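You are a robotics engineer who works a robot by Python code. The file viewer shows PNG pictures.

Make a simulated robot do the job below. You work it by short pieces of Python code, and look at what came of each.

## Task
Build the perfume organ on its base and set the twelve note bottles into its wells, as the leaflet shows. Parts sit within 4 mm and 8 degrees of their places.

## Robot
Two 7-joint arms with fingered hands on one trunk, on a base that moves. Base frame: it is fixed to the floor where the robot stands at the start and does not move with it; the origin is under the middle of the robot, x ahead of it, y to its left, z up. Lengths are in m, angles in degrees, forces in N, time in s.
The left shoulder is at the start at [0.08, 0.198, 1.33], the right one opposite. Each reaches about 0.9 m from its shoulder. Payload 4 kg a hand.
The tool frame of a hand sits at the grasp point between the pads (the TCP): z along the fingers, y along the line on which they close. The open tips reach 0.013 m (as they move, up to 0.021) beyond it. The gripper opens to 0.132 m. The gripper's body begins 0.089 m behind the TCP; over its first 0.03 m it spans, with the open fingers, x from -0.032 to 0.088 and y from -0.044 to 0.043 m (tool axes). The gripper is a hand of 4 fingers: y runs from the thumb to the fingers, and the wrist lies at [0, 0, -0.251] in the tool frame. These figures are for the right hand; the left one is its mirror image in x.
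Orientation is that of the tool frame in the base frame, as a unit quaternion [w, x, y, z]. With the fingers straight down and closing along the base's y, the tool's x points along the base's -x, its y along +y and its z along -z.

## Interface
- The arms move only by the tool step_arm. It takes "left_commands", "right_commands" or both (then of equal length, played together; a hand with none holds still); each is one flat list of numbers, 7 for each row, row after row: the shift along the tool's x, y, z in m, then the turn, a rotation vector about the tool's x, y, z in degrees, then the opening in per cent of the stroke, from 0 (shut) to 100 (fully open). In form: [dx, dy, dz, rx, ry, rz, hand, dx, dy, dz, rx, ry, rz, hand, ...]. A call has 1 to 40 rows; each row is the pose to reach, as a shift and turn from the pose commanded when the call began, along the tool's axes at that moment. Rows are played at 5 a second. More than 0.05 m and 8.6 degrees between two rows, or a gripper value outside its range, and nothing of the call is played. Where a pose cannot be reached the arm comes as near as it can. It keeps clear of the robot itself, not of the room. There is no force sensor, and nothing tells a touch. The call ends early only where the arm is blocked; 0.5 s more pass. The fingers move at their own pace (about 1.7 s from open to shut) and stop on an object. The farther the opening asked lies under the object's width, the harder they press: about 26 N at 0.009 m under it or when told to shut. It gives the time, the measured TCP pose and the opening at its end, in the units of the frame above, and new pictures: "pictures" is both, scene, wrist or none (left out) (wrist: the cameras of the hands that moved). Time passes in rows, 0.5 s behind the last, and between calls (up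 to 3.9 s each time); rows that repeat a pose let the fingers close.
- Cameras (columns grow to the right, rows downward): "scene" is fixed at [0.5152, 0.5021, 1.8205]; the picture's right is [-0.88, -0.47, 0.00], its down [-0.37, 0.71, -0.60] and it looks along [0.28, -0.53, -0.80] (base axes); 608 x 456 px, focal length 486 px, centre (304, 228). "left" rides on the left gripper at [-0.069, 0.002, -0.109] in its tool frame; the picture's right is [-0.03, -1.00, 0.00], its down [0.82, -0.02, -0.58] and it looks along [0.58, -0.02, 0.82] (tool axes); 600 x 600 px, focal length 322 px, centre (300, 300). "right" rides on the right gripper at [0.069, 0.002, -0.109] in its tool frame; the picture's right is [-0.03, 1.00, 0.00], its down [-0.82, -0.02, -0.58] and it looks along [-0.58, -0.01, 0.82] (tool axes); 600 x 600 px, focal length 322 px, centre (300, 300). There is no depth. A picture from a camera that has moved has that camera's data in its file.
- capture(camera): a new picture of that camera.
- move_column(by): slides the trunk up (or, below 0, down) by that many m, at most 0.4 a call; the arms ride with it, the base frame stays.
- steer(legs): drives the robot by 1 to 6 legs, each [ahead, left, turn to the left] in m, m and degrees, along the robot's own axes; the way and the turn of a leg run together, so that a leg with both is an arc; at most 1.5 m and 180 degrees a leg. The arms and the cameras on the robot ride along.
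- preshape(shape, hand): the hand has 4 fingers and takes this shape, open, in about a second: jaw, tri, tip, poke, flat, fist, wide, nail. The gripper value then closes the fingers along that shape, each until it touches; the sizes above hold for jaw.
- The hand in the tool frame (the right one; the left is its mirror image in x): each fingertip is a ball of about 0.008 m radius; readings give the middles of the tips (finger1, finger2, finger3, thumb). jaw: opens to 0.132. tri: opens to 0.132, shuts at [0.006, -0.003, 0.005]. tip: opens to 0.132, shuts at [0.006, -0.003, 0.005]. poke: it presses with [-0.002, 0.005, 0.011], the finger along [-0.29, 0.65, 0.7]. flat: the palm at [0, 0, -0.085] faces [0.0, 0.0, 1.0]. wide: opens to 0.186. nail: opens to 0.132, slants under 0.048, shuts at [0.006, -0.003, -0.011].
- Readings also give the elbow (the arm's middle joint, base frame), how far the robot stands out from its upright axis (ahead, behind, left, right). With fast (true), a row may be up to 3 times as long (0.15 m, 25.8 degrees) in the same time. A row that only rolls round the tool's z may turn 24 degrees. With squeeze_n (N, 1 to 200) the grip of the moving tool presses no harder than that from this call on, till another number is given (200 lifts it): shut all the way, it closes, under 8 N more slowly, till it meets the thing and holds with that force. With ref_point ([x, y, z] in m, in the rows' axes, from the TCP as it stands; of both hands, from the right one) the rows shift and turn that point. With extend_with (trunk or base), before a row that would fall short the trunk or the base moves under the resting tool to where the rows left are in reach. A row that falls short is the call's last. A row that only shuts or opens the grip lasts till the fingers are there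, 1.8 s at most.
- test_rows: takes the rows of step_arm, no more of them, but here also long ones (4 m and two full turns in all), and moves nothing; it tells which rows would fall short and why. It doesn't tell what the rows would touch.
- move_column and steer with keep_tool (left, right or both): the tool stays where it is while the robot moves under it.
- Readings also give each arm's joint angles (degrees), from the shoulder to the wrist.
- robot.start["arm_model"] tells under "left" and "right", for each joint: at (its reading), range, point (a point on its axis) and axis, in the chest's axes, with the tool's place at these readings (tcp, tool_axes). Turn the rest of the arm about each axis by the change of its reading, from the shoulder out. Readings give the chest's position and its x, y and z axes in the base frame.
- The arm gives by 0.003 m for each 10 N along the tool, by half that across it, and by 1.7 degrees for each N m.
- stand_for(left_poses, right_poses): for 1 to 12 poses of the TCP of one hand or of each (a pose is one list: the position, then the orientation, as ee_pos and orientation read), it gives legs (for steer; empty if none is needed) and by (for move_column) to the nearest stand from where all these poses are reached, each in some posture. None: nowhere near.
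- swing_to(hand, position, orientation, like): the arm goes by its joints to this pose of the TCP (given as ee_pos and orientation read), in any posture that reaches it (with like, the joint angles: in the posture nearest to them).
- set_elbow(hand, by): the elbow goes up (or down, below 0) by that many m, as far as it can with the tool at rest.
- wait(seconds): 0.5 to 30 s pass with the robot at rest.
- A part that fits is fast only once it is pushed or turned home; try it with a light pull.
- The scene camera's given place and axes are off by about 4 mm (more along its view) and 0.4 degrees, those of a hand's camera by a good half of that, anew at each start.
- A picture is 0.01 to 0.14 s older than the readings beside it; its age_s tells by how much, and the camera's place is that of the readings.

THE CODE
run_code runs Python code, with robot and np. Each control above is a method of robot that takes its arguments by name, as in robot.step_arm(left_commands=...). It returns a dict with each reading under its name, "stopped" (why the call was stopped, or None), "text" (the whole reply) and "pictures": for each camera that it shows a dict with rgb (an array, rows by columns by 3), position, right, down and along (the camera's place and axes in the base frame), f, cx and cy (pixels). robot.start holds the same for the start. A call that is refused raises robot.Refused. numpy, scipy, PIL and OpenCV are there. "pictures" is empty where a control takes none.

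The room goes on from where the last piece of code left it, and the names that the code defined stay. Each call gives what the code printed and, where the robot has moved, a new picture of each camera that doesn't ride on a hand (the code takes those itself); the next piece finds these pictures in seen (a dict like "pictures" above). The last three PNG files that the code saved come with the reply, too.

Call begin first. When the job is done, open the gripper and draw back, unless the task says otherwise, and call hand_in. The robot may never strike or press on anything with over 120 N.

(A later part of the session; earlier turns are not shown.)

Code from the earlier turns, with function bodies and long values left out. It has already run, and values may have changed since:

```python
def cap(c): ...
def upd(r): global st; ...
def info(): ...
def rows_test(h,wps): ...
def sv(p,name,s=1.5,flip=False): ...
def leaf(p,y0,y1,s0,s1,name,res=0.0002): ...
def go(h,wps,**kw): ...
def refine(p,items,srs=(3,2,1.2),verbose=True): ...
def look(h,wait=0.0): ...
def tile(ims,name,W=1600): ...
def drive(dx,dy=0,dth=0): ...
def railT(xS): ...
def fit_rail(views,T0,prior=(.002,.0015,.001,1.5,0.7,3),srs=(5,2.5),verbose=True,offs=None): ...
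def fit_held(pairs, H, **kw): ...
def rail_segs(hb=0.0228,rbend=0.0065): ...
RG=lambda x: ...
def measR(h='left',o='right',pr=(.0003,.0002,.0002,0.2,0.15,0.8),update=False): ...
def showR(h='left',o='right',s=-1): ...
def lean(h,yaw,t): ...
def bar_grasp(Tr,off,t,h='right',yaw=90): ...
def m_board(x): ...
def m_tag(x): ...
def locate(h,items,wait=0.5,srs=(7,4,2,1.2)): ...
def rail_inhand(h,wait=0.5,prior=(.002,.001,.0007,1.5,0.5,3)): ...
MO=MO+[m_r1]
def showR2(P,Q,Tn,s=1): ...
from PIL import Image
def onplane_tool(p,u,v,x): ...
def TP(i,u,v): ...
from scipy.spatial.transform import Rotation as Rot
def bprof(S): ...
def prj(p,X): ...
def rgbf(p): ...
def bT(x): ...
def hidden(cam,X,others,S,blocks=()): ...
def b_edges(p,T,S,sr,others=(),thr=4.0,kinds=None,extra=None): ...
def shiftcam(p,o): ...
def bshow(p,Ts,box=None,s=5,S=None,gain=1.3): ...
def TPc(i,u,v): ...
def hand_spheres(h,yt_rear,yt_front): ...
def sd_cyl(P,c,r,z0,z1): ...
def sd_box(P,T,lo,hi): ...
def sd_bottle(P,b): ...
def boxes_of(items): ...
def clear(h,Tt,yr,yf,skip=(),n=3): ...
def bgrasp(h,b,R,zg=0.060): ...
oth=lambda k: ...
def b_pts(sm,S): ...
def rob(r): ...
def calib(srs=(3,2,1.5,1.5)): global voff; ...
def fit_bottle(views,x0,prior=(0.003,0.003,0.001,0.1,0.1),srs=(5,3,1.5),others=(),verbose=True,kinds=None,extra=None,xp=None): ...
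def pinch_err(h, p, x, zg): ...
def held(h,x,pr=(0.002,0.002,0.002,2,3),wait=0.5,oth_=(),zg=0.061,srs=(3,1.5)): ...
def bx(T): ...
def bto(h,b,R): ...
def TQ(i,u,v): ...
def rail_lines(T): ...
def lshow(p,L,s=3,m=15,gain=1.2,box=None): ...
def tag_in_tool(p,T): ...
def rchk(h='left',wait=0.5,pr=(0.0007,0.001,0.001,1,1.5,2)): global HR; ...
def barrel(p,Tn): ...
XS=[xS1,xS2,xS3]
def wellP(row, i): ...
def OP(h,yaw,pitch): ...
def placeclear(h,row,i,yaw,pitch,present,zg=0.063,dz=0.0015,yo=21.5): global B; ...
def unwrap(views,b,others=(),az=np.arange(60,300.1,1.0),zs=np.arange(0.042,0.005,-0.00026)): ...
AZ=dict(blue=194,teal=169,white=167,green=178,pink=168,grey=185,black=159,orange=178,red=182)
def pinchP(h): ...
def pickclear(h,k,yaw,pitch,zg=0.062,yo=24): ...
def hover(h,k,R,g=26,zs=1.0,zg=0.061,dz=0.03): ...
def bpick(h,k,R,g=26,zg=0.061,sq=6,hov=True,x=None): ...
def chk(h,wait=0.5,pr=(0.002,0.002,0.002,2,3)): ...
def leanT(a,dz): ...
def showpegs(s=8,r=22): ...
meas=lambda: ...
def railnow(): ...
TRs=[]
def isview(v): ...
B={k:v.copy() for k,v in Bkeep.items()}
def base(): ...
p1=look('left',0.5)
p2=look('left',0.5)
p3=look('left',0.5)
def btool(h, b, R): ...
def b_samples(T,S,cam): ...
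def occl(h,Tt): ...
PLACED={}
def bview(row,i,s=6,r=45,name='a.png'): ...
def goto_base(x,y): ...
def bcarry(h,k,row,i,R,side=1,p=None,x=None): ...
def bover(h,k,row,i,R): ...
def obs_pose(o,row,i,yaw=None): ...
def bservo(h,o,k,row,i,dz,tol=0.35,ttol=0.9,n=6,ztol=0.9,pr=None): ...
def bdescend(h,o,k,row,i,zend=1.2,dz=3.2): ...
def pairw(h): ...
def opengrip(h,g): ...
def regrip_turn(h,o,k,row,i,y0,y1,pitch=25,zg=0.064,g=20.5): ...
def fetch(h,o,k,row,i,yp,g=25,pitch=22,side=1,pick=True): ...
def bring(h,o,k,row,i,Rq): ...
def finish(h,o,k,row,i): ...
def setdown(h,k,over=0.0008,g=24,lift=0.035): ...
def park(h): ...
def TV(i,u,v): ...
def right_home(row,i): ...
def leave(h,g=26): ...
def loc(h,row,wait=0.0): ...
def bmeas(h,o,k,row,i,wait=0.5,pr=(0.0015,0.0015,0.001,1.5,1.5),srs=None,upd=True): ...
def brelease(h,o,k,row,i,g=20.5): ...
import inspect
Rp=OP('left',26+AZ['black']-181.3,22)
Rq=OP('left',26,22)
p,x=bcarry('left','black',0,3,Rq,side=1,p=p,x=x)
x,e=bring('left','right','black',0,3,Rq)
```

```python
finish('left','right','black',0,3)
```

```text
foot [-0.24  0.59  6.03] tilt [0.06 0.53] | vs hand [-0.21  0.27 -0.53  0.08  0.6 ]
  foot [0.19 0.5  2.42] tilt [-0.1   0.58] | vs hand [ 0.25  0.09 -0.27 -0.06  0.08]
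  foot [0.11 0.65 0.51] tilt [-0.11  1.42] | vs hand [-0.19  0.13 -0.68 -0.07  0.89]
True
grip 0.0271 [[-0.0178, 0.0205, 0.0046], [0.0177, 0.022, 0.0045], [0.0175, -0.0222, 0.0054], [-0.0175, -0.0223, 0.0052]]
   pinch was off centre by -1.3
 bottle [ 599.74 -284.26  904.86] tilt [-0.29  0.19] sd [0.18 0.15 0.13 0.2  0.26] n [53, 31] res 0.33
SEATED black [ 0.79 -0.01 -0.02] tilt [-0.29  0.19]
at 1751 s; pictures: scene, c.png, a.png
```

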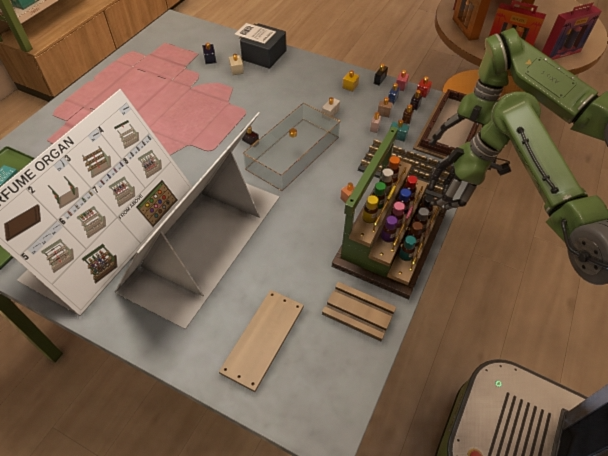

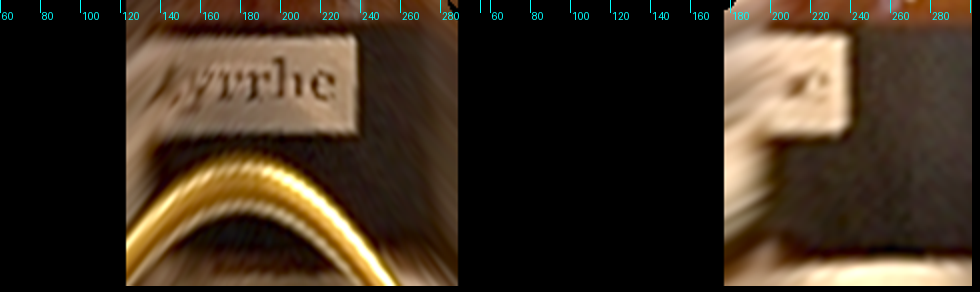

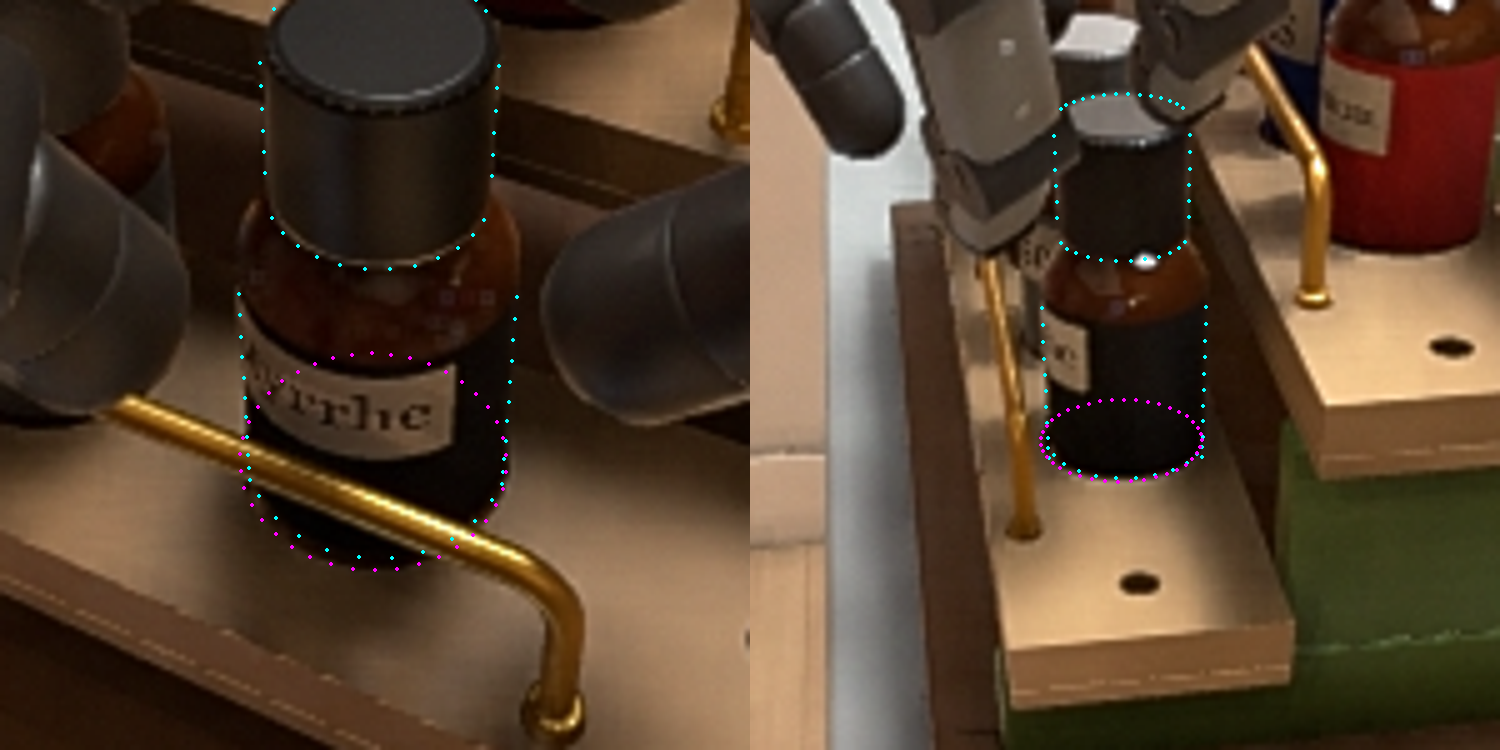

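```python
leave('left')
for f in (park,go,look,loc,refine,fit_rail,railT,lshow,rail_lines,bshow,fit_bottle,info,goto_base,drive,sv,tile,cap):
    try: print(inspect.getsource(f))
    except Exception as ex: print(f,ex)
print(type(MO),type(XS),XS,TRs.keys() if hasattr(TRs,'keys') else TRs)
```

```text
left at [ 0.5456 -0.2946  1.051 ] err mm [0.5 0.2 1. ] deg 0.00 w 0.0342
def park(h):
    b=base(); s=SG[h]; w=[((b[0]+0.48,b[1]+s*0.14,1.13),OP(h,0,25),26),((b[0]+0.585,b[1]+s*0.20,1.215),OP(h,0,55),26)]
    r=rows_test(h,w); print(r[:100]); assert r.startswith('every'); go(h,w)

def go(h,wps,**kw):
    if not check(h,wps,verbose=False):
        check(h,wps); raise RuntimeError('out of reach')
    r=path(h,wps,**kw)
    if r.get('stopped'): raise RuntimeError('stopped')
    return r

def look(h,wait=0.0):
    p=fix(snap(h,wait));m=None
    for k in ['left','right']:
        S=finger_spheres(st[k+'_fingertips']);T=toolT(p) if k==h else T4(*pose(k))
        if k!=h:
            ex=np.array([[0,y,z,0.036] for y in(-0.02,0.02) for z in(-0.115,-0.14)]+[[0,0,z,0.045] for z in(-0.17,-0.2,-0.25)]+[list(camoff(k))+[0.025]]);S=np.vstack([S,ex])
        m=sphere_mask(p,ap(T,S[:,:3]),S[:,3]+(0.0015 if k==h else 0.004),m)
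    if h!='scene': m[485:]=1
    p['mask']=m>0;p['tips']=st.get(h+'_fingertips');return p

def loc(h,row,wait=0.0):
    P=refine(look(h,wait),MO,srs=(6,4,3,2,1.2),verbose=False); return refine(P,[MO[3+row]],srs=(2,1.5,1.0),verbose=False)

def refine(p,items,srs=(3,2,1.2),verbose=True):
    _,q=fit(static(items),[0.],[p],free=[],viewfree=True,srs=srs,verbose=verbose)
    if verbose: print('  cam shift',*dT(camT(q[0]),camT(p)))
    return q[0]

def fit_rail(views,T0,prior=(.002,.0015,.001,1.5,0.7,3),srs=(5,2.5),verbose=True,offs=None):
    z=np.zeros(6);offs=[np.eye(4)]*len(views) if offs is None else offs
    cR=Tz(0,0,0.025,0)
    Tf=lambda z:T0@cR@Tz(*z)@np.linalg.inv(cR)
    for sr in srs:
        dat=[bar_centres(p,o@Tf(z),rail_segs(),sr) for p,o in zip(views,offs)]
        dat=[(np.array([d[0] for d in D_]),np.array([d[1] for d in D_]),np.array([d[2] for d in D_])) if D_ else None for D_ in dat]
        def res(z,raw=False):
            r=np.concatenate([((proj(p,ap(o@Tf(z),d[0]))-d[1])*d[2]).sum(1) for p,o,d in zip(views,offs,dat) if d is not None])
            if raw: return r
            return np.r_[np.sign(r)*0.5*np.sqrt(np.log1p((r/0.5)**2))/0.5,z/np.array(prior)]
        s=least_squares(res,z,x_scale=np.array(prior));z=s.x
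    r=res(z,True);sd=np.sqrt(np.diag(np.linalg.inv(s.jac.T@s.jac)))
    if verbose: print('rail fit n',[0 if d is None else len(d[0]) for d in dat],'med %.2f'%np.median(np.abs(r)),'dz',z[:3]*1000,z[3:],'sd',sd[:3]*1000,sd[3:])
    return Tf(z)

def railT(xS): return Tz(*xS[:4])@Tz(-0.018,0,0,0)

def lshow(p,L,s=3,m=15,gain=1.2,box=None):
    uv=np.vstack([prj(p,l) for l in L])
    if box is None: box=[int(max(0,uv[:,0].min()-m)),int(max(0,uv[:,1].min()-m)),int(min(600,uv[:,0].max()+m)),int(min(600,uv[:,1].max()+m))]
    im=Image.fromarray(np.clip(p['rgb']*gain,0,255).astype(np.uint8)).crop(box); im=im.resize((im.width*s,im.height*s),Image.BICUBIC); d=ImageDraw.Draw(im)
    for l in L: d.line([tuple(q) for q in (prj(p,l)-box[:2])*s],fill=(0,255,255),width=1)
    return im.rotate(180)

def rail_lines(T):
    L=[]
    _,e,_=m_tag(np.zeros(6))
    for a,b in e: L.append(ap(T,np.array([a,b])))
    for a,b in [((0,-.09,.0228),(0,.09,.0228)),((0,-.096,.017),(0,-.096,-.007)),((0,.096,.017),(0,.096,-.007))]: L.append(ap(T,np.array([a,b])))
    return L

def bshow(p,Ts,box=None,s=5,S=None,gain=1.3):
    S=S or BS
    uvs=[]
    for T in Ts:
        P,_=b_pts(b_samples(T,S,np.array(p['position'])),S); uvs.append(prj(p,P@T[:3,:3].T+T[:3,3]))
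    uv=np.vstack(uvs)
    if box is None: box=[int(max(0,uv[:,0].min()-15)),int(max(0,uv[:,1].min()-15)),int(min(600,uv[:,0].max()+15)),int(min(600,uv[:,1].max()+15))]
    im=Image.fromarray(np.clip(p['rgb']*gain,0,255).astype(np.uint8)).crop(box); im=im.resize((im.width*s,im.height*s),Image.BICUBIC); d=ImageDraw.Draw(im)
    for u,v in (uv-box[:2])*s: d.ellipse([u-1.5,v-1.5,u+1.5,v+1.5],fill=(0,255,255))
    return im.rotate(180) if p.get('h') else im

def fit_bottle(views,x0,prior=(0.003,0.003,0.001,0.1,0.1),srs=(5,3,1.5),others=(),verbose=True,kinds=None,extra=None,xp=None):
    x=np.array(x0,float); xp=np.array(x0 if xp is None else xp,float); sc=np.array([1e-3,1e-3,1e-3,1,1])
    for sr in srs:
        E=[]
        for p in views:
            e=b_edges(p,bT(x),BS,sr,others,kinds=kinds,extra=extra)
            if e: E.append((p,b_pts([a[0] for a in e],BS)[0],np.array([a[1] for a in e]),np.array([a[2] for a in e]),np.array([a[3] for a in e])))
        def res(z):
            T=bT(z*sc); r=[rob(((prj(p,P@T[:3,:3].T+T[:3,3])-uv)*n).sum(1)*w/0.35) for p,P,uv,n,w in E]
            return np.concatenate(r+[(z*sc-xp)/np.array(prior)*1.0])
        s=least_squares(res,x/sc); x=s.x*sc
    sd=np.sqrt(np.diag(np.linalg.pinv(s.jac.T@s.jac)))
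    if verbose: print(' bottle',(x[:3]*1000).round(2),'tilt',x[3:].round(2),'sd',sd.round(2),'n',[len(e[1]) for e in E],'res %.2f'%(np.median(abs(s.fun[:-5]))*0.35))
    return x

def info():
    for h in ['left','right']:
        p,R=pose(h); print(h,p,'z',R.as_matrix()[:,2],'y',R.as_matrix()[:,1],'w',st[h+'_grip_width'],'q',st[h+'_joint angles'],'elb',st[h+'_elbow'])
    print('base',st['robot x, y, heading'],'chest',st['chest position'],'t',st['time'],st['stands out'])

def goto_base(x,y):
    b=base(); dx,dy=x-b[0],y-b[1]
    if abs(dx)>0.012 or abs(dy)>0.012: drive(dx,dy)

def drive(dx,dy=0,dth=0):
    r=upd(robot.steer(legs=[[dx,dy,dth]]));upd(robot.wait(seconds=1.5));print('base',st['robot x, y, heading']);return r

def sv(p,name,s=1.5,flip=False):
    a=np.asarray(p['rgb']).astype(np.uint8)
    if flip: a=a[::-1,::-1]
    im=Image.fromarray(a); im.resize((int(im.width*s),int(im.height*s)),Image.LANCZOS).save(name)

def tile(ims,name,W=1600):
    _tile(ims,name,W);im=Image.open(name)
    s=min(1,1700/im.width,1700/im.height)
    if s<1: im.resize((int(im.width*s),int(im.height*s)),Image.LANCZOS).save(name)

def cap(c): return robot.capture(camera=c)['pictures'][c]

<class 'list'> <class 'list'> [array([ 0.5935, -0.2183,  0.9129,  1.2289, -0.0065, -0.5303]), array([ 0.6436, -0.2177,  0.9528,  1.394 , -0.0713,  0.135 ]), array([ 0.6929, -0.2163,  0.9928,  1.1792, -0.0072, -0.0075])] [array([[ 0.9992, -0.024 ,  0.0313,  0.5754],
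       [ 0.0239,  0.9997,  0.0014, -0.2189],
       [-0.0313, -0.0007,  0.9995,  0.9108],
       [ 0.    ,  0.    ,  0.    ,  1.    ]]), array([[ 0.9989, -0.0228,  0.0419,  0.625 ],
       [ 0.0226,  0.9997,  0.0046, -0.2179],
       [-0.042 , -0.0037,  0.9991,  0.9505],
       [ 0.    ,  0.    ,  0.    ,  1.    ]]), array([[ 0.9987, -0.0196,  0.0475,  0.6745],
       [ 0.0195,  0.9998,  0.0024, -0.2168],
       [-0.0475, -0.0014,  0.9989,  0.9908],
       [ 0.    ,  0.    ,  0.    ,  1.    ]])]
at 1753 s; pictures: scene
```

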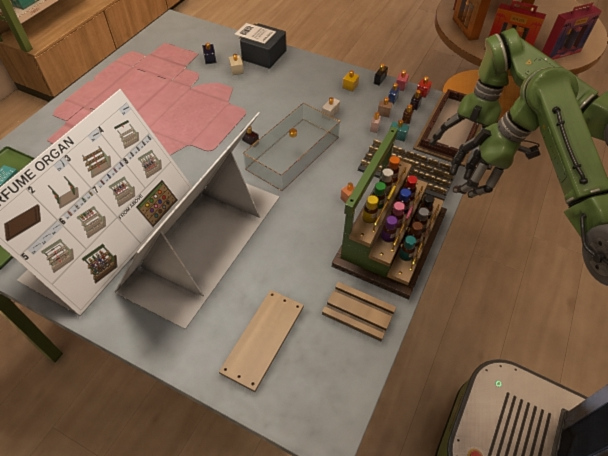

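```python
info()
wl=[((0.54,-0.16,1.07),OP('left',5,25),26),((0.535,-0.09,1.09),OP('left',-20,28),100)]
print(rows_test('left',wl)[:200])
go('left',wl,step=0.03)
wr=[((0.56,-0.47,1.05),OP('right',70,15),100),((0.53,-0.39,1.09),OP('right',35,28),100)]
print(rows_test('right',wr)[:200])
go('right',wr,step=0.03)
PL=look('left',1.0); PR=look('right')
sv(PL,'a.png',2,True); sv(PR,'b.png',2,True); info()
```

```text
left [ 0.5456 -0.2946  1.051 ] z [ 0.3009  0.159  -0.9403] y [ 0.4427 -0.8966 -0.0099] w 0.0342 q [-47.6, 8.5, 50.1, 53.1, 110.1, 134.0, 108.3] elb [0.2704, -0.1117, 1.2121]
right [ 0.5809 -0.4719  0.9793] z [ 0.0217  0.2102 -0.9774] y [-0.995   0.0995 -0.0007] w 0.1314 q [19.2, -4.1, 65.7, 36.9, 147.2, 126.4, -57.0] elb [0.2838, -0.4186, 1.2159]
base [0.0644, -0.1678, -0.6] chest [0.0672, -0.1699, 1.4333] t 1752.9 [0.607, 0.275, 0.292, 0.418]
every row is in reach
left at [ 0.5355 -0.0917  1.0934] err mm [ 0.5 -1.7  3.4] deg 0.47 w 0.1288
every row is in reach
right at [ 0.5283 -0.3895  1.0897] err mm [-1.7  0.5 -0.3] deg 0.24 w 0.1314
left [ 0.5354 -0.0896  1.092 ] z [ 0.4428 -0.1581 -0.8826] y [-0.3457 -0.9383 -0.0053] w 0.1314 q [-15.2, -38.5, 69.9, 92.0, 142.5, 117.1, 47.0] elb [0.1587, 0.0244, 1.174]
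right [ 0.5285 -0.3897  1.0896] z [ 0.3802  0.2665 -0.8857] y [-0.5737  0.8191  0.0002] w 0.1314 q [16.6, -37.1, 73.1, 85.5, 156.1, 128.6, 0.0] elb [0.1637, -0.3741, 1.1828]
base [0.0644, -0.1678, -0.6] chest [0.0628, -0.1677, 1.4333] t 1758.5 [0.542, 0.275, 0.291, 0.34]
at 1758 s; pictures: scene, a.png, b.png
```

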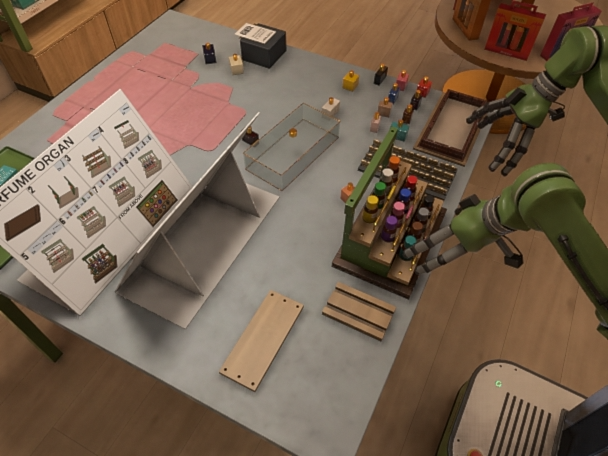

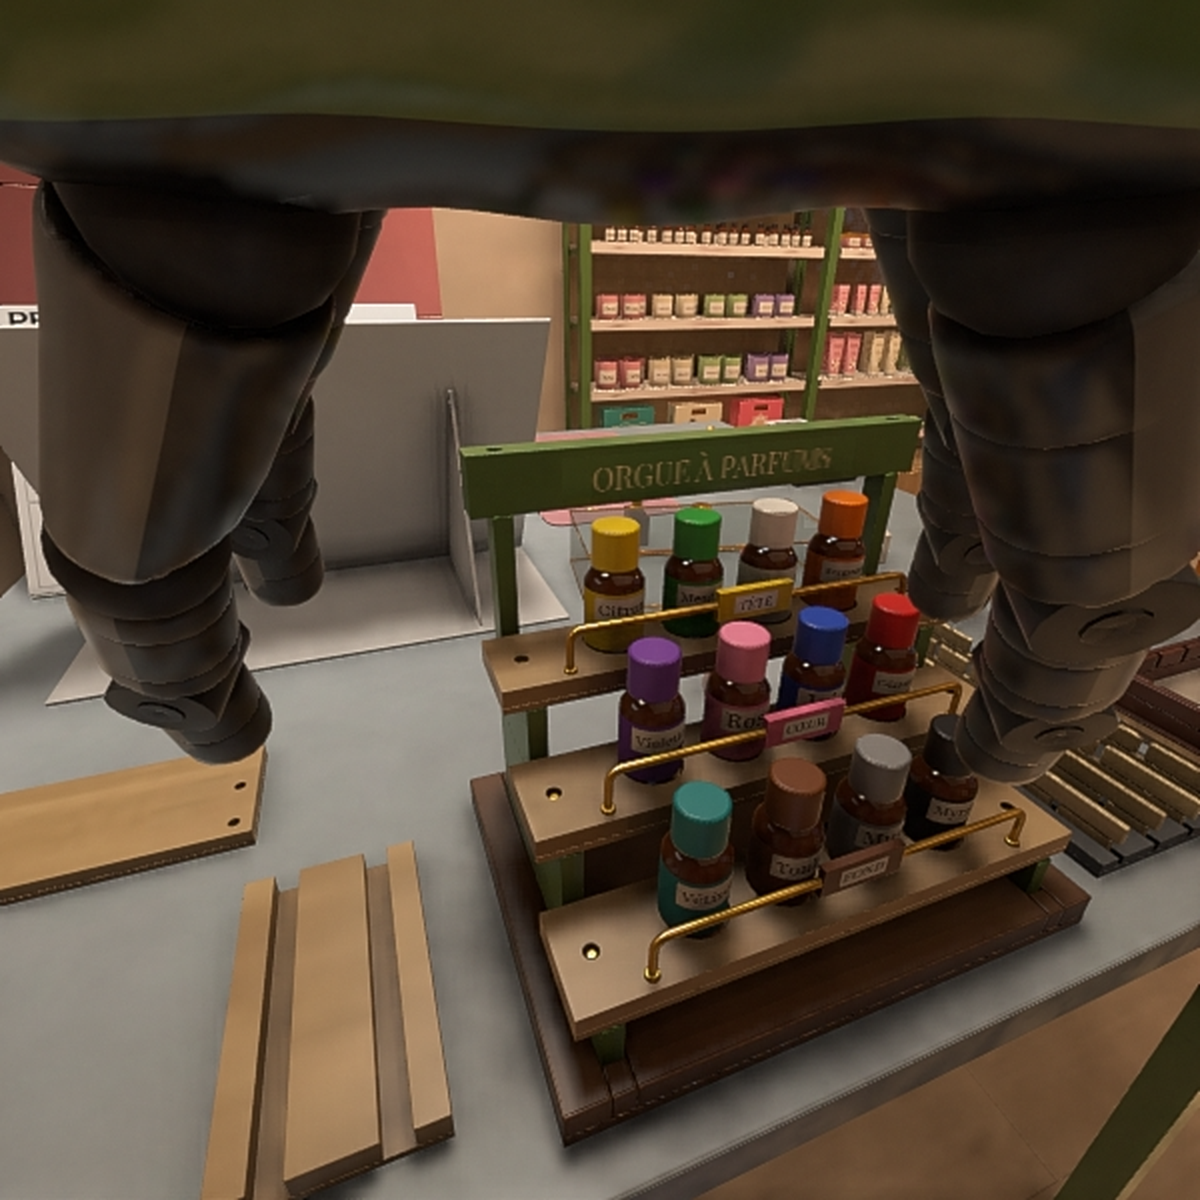

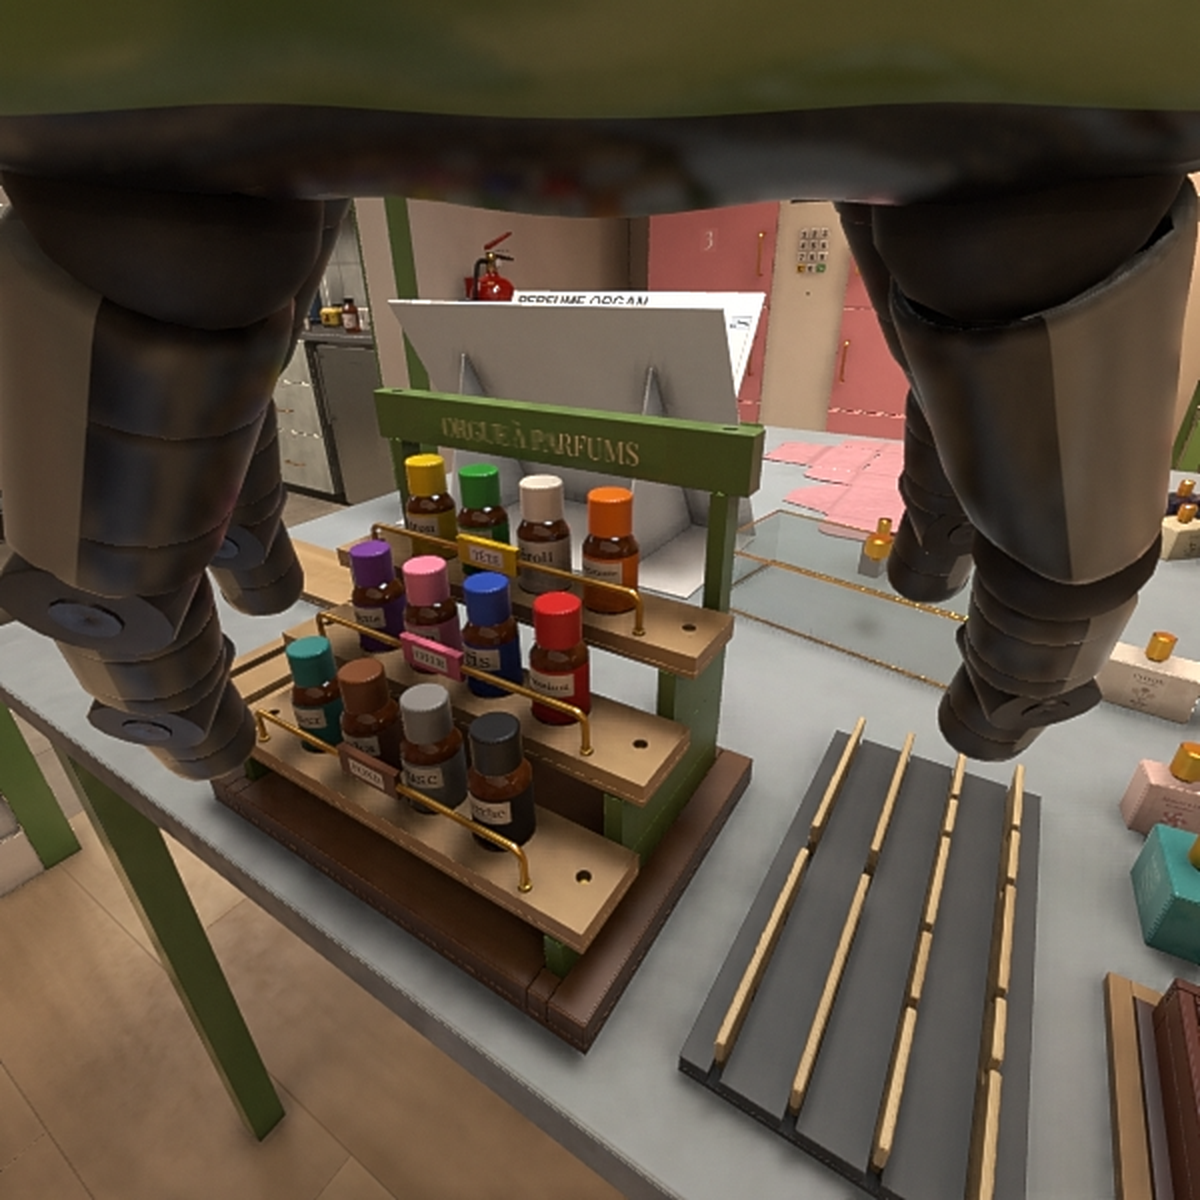

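```python
import os,glob
PL2=refine(PL,MO,srs=(6,4,3,2,1.2),verbose=True); PR2=refine(PR,MO,srs=(6,4,3,2,1.2),verbose=True)
order=[['teal','brown','grey','black'],['purple','pink','blue','red'],['yellow','green','white','orange']]
FIN={}
for row in range(3):
    for i,k in enumerate(order[row]):
        w=wellP(row,i)
        x=fit_bottle([PL2,PR2],np.r_[w,0,0],prior=(0.002,0.002,0.003,3,3),srs=(4,2.5,1.2),others=[B[j] for j in PLACED if j!=k],verbose=False)
        FIN[k]=x; print(row,i,k,((x[:3]-w)*1000).round(1),x[3:].round(1))
for row in range(3):
    T=fit_rail([PL2,PR2],TRs[row]); D=np.linalg.inv(railT(XS[row]))@T
    print('rail',row,(D[:3,3]*1000).round(1),Rot.from_matrix(D[:3,:3]).as_rotvec(degrees=True).round(1))
print(sorted(glob.glob('*.png'),key=os.path.getmtime)[:80])
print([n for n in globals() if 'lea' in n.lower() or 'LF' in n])
```

```text
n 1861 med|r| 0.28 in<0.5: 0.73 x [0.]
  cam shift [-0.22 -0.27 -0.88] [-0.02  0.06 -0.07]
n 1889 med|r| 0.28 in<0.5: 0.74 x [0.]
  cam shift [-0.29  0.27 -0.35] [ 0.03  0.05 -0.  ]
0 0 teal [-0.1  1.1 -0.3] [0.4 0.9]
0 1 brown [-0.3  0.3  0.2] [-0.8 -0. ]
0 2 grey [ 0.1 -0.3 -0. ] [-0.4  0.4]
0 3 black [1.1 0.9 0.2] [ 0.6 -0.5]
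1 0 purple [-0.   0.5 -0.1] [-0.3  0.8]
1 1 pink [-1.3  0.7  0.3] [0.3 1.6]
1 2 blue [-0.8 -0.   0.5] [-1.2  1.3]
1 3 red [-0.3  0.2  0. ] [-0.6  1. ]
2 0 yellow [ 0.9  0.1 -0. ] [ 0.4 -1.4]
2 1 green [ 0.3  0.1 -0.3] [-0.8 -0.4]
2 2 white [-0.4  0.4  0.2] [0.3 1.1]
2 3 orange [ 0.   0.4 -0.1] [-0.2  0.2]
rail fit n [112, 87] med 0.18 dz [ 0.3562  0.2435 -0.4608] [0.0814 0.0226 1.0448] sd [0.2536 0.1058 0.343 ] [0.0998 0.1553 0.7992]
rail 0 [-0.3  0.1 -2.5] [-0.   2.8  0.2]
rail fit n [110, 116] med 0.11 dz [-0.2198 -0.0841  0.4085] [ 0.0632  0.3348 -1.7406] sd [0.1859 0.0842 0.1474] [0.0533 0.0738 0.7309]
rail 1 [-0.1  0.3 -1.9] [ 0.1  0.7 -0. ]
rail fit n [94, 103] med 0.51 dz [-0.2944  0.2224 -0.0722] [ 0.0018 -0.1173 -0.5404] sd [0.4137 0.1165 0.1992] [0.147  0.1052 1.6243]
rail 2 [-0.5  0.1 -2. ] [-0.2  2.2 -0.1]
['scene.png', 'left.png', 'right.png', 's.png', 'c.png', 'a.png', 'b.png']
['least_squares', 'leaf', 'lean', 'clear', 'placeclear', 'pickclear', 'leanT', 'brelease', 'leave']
at 1758 s; pictures: none, as the robot has not moved
```

```python
print(type(leaf))
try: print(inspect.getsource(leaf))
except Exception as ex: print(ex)
pics=[(n,v) for n,v in globals().items() if isinstance(v,dict) and 'rgb' in v and 'position' in v]
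for n,v in pics: print(n,np.round(v['position'],2),np.round(v['along'],2))
S0=robot.start['pictures']['scene']['rgb']; S1=cap('scene')['rgb']
W=Image.new('RGB',(1216,1824)); W.paste(Image.fromarray(S0).resize((1216,912),Image.LANCZOS),(0,0)); W.paste(Image.fromarray(S1).resize((1216,912),Image.LANCZOS),(0,912)); W.save('a.png')
```

```text
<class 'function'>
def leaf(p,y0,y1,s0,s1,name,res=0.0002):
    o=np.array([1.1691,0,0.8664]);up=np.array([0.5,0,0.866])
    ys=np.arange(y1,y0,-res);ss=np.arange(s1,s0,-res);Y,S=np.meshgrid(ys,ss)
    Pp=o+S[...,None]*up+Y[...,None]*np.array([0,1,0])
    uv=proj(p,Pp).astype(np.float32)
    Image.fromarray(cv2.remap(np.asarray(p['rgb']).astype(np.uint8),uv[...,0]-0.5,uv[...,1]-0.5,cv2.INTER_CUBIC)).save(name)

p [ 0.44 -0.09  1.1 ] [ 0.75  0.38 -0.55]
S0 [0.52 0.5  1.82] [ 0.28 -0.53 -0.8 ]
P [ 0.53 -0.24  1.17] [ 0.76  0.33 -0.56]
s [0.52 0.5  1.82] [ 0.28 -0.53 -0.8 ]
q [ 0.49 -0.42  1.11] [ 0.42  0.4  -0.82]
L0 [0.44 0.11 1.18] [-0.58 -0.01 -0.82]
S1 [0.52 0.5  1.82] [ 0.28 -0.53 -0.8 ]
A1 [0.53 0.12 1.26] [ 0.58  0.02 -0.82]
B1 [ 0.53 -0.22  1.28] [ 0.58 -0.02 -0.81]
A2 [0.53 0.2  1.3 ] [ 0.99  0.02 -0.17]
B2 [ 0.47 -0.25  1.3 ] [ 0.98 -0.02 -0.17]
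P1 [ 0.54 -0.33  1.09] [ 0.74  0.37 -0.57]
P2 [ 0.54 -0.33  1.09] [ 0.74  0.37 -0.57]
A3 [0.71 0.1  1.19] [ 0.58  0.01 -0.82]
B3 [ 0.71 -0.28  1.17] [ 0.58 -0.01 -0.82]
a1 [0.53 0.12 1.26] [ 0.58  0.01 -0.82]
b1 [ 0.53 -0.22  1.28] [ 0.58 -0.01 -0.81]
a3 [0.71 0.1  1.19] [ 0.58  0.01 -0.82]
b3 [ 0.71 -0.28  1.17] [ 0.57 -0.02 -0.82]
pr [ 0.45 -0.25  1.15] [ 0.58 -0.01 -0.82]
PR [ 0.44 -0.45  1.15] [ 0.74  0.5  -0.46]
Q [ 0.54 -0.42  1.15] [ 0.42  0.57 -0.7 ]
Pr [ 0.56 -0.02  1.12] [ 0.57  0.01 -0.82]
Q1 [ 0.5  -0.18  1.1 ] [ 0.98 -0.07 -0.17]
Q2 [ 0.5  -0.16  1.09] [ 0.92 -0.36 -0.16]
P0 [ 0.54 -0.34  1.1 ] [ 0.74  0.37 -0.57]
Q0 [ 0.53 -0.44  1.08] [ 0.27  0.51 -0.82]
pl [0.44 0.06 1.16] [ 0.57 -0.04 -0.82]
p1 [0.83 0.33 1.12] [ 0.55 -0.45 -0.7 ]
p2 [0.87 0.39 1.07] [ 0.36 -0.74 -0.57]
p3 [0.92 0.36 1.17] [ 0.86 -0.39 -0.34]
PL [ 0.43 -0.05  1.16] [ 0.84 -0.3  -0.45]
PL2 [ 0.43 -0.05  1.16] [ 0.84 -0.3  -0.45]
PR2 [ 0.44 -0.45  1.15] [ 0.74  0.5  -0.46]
at 1758 s; pictures: a.png
```

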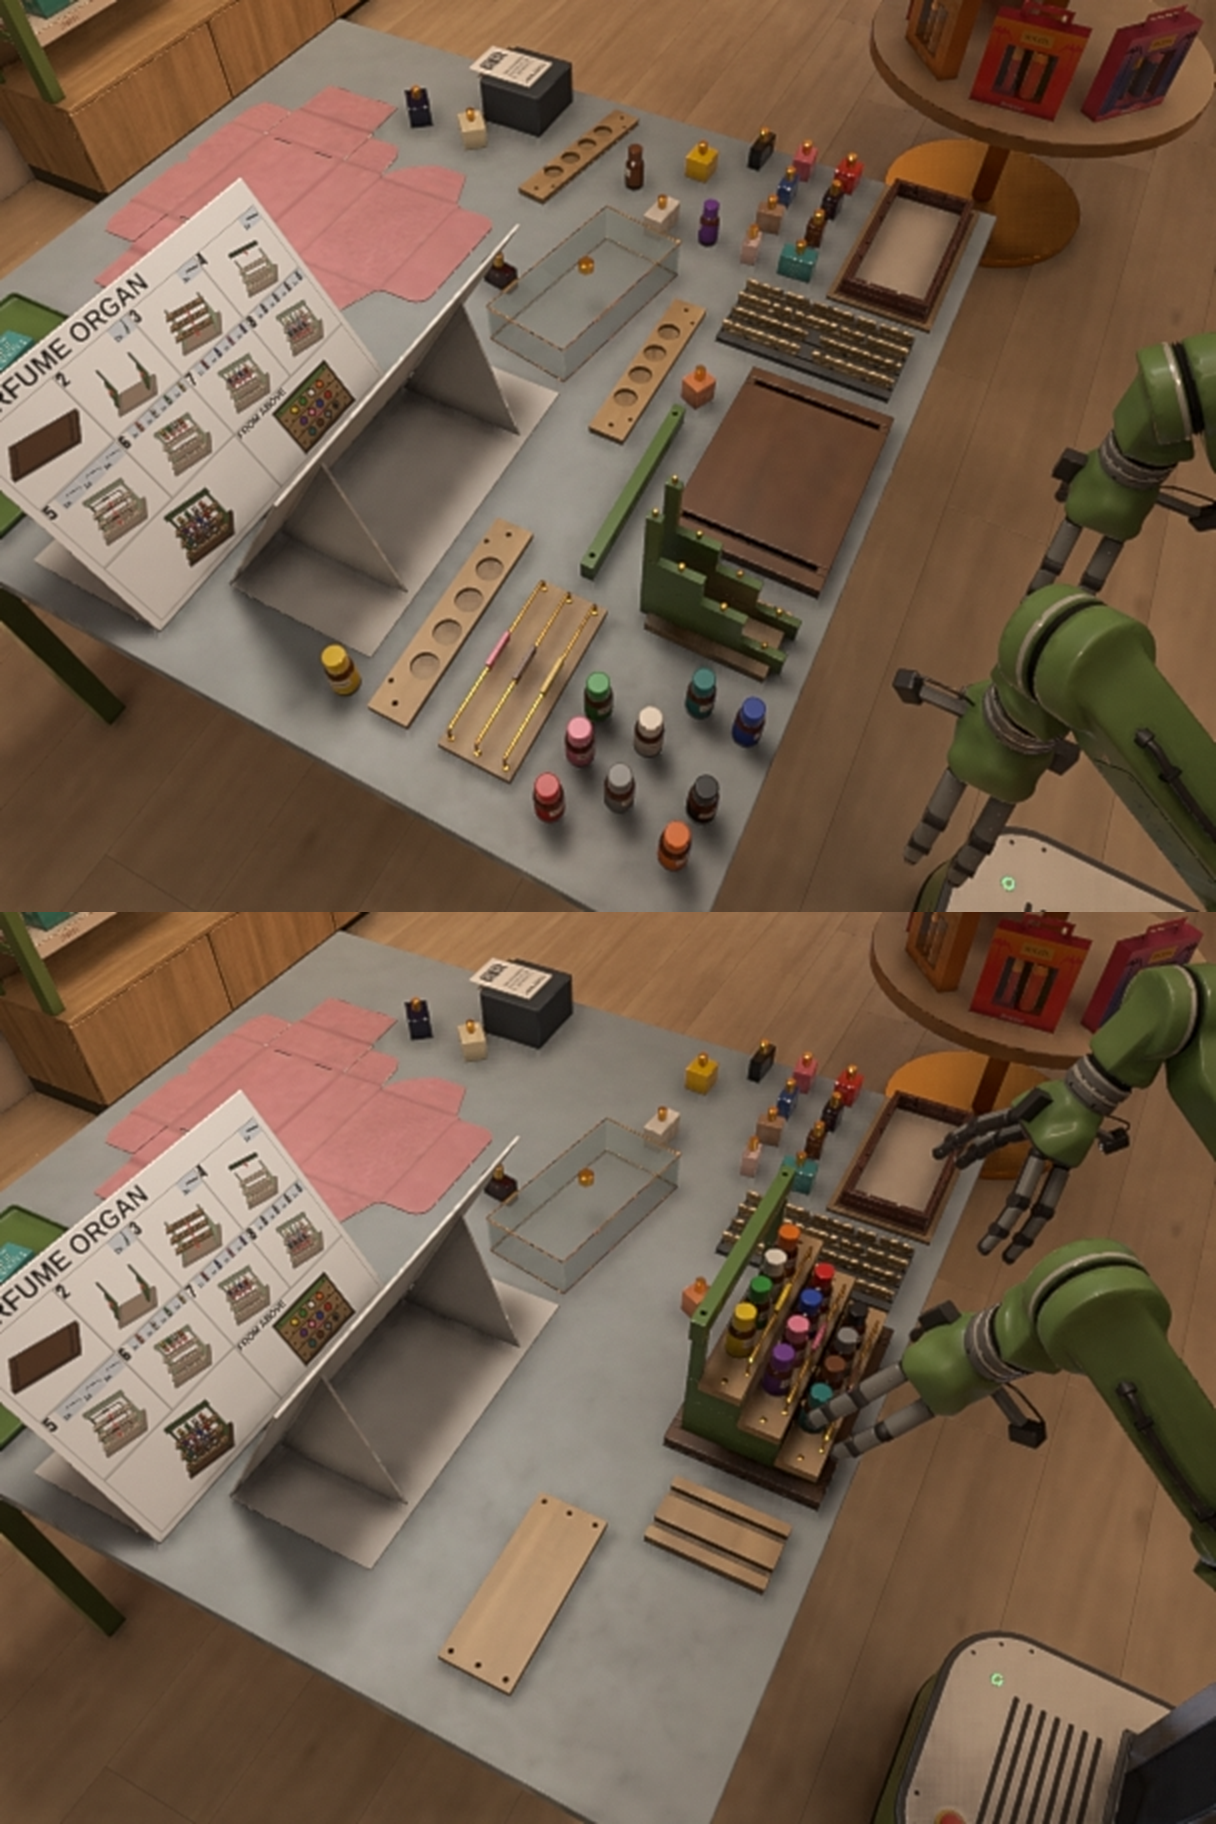

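```python
leaf(p3,-0.05,0.45,0.0,0.38,'a.png',res=0.00035)
leaf(p1,-0.05,0.45,0.0,0.38,'b.png',res=0.00035)
leaf(p2,-0.05,0.45,0.0,0.38,'c.png',res=0.00035)
```

```text
at 1758 s; pictures: a.png, b.png, c.png
```

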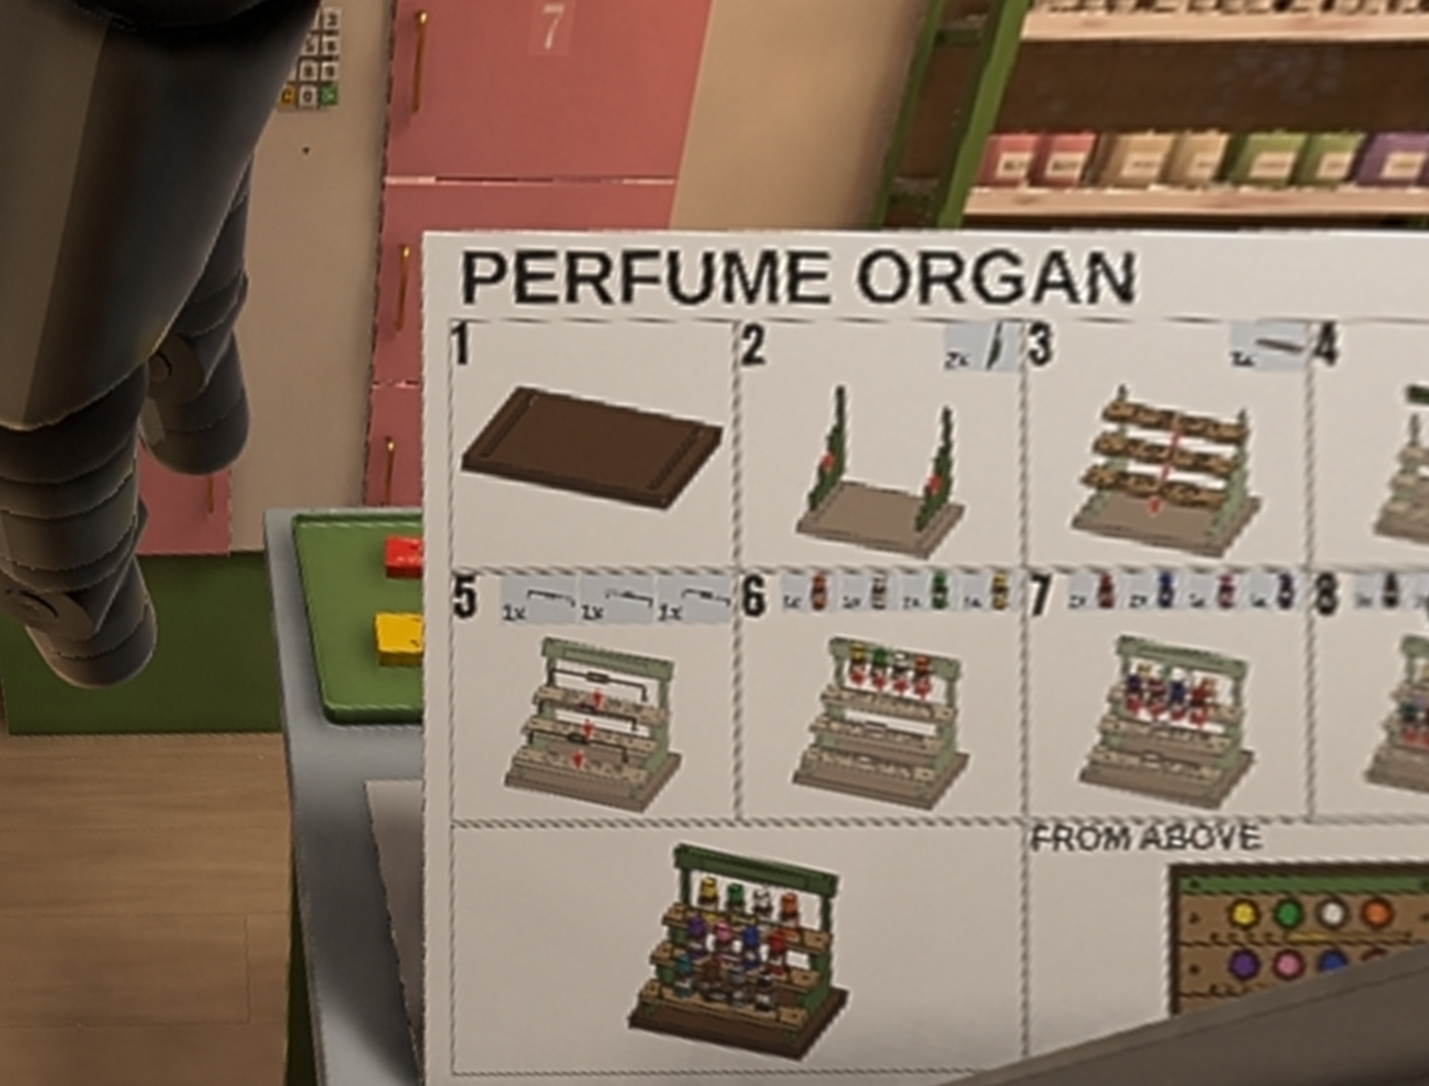

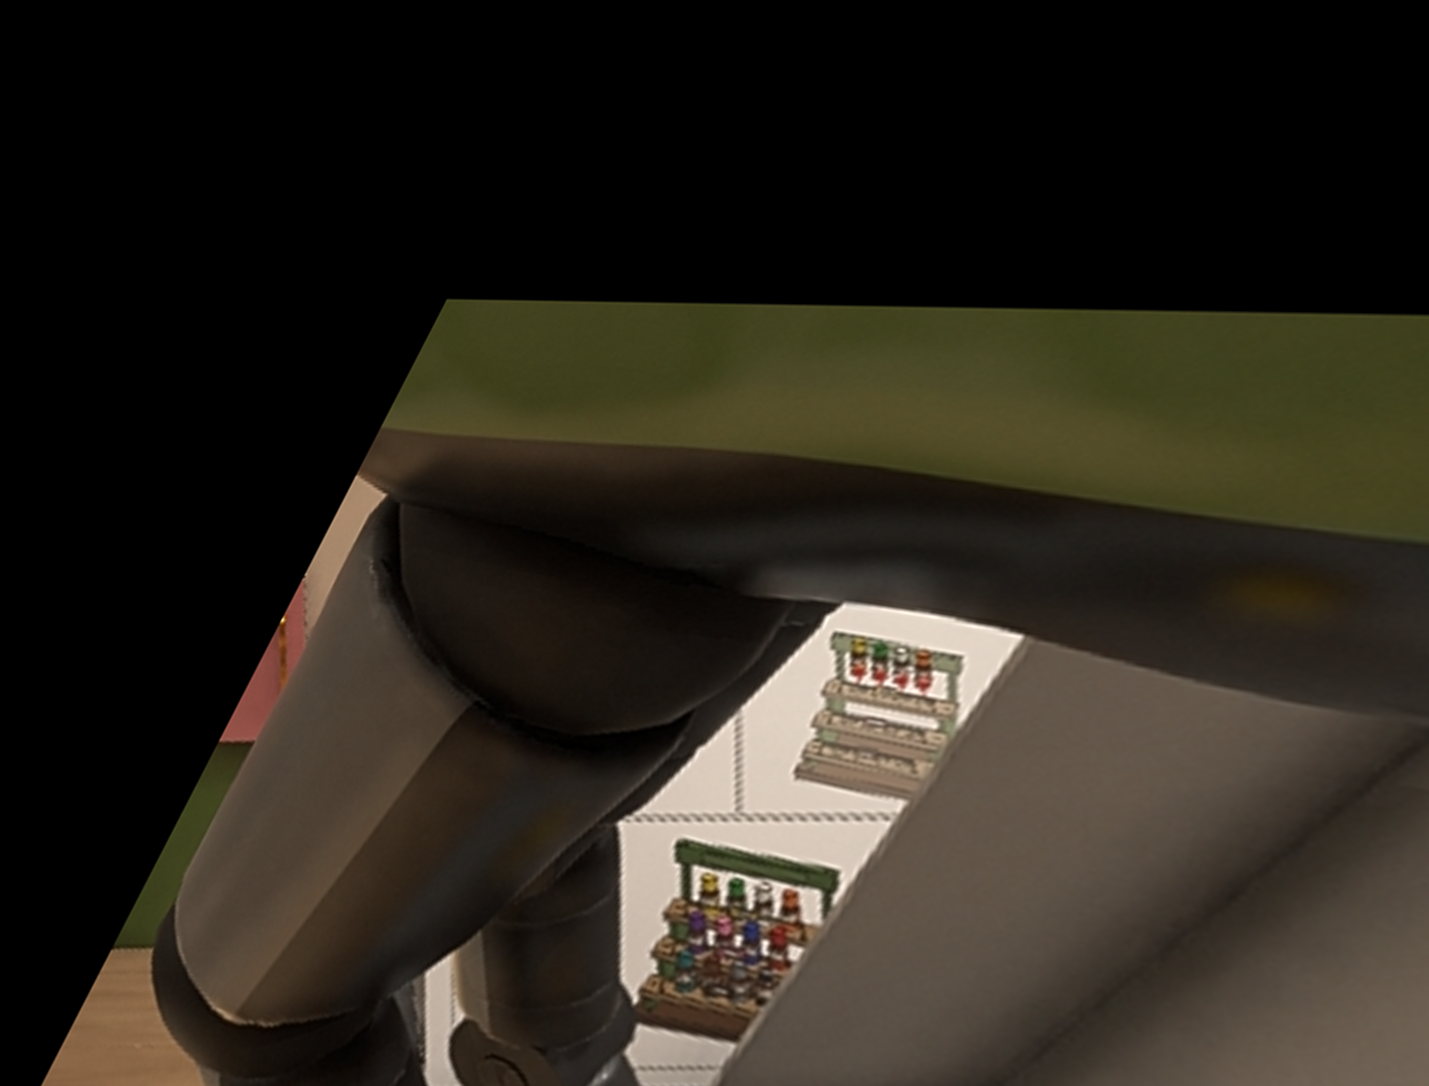

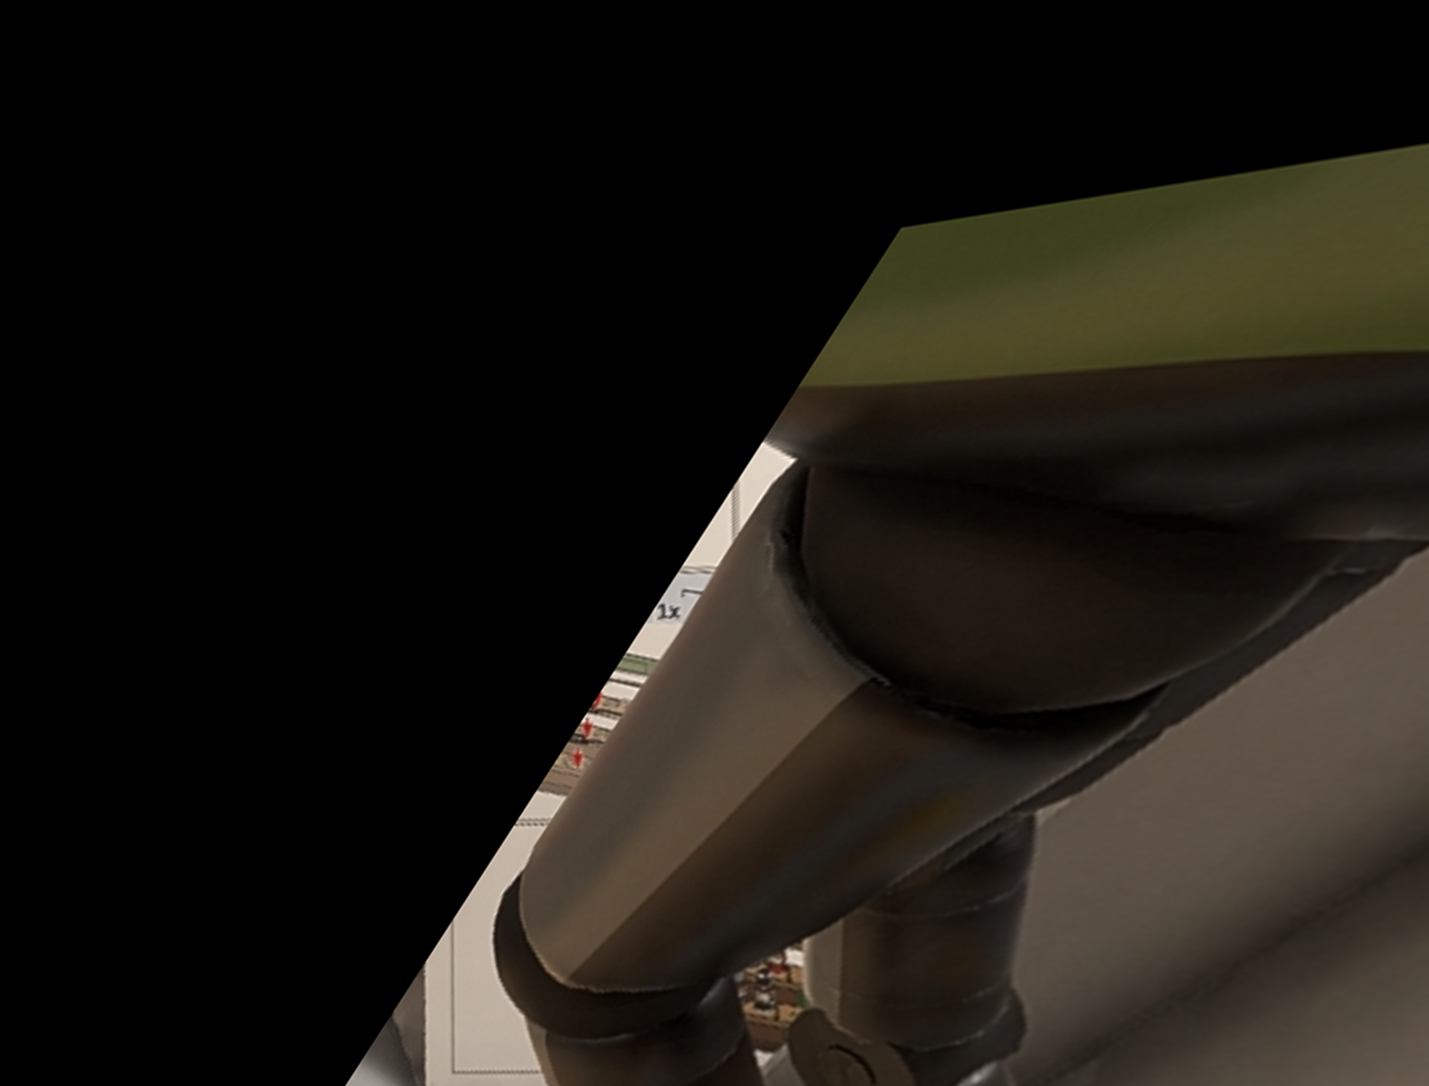

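```python
drive(-0.22,0)
upd(robot.wait(seconds=3))
Ss=[cap('scene') for _ in range(4)]
Sm=dict(Ss[0]); Sm['rgb']=np.mean([s_['rgb'].astype(float) for s_ in Ss],0).astype(np.uint8)
leaf(Sm,-0.12,0.11,0.0,0.12,'c.png',res=0.00025)
PLf=look('left'); PRf=look('right')
W=Image.new('RGB',(1600,900))
W.paste(Image.fromarray(PLf['rgb'][::-1,::-1]).crop((180,180,460,495)).resize((800,900),Image.LANCZOS),(0,0))
W.paste(Image.fromarray(PRf['rgb'][::-1,::-1]).crop((160,180,440,495)).resize((800,900),Image.LANCZOS),(800,0)); W.save('a.png')
Image.fromarray(Sm['rgb']).crop((310,110,470,310)).resize((800,1000),Image.LANCZOS).save('b.png')
info()
```

```text
base [-0.1537, -0.1632, -0.7]
left [ 0.3178 -0.0879  1.0934] z [ 0.4426 -0.1586 -0.8826] y [-0.3475 -0.9377 -0.0058] w 0.1314 q [-15.2, -38.5, 69.9, 92.0, 142.5, 117.1, 47.0] elb [-0.0608, 0.0283, 1.1771]
right [ 0.3102 -0.3883  1.0899] z [ 0.3823  0.2667 -0.8847] y [-0.572   0.8202  0.0001] w 0.1314 q [16.5, -37.1, 73.1, 85.4, 156.0, 128.7, 0.0] elb [-0.0536, -0.3727, 1.1847]
base [-0.1537, -0.1632, -0.7] chest [-0.1542, -0.1647, 1.4332] t 1765.3 [0.542, 0.275, 0.291, 0.34]
at 1765 s; pictures: scene, c.png, a.png, b.png
```

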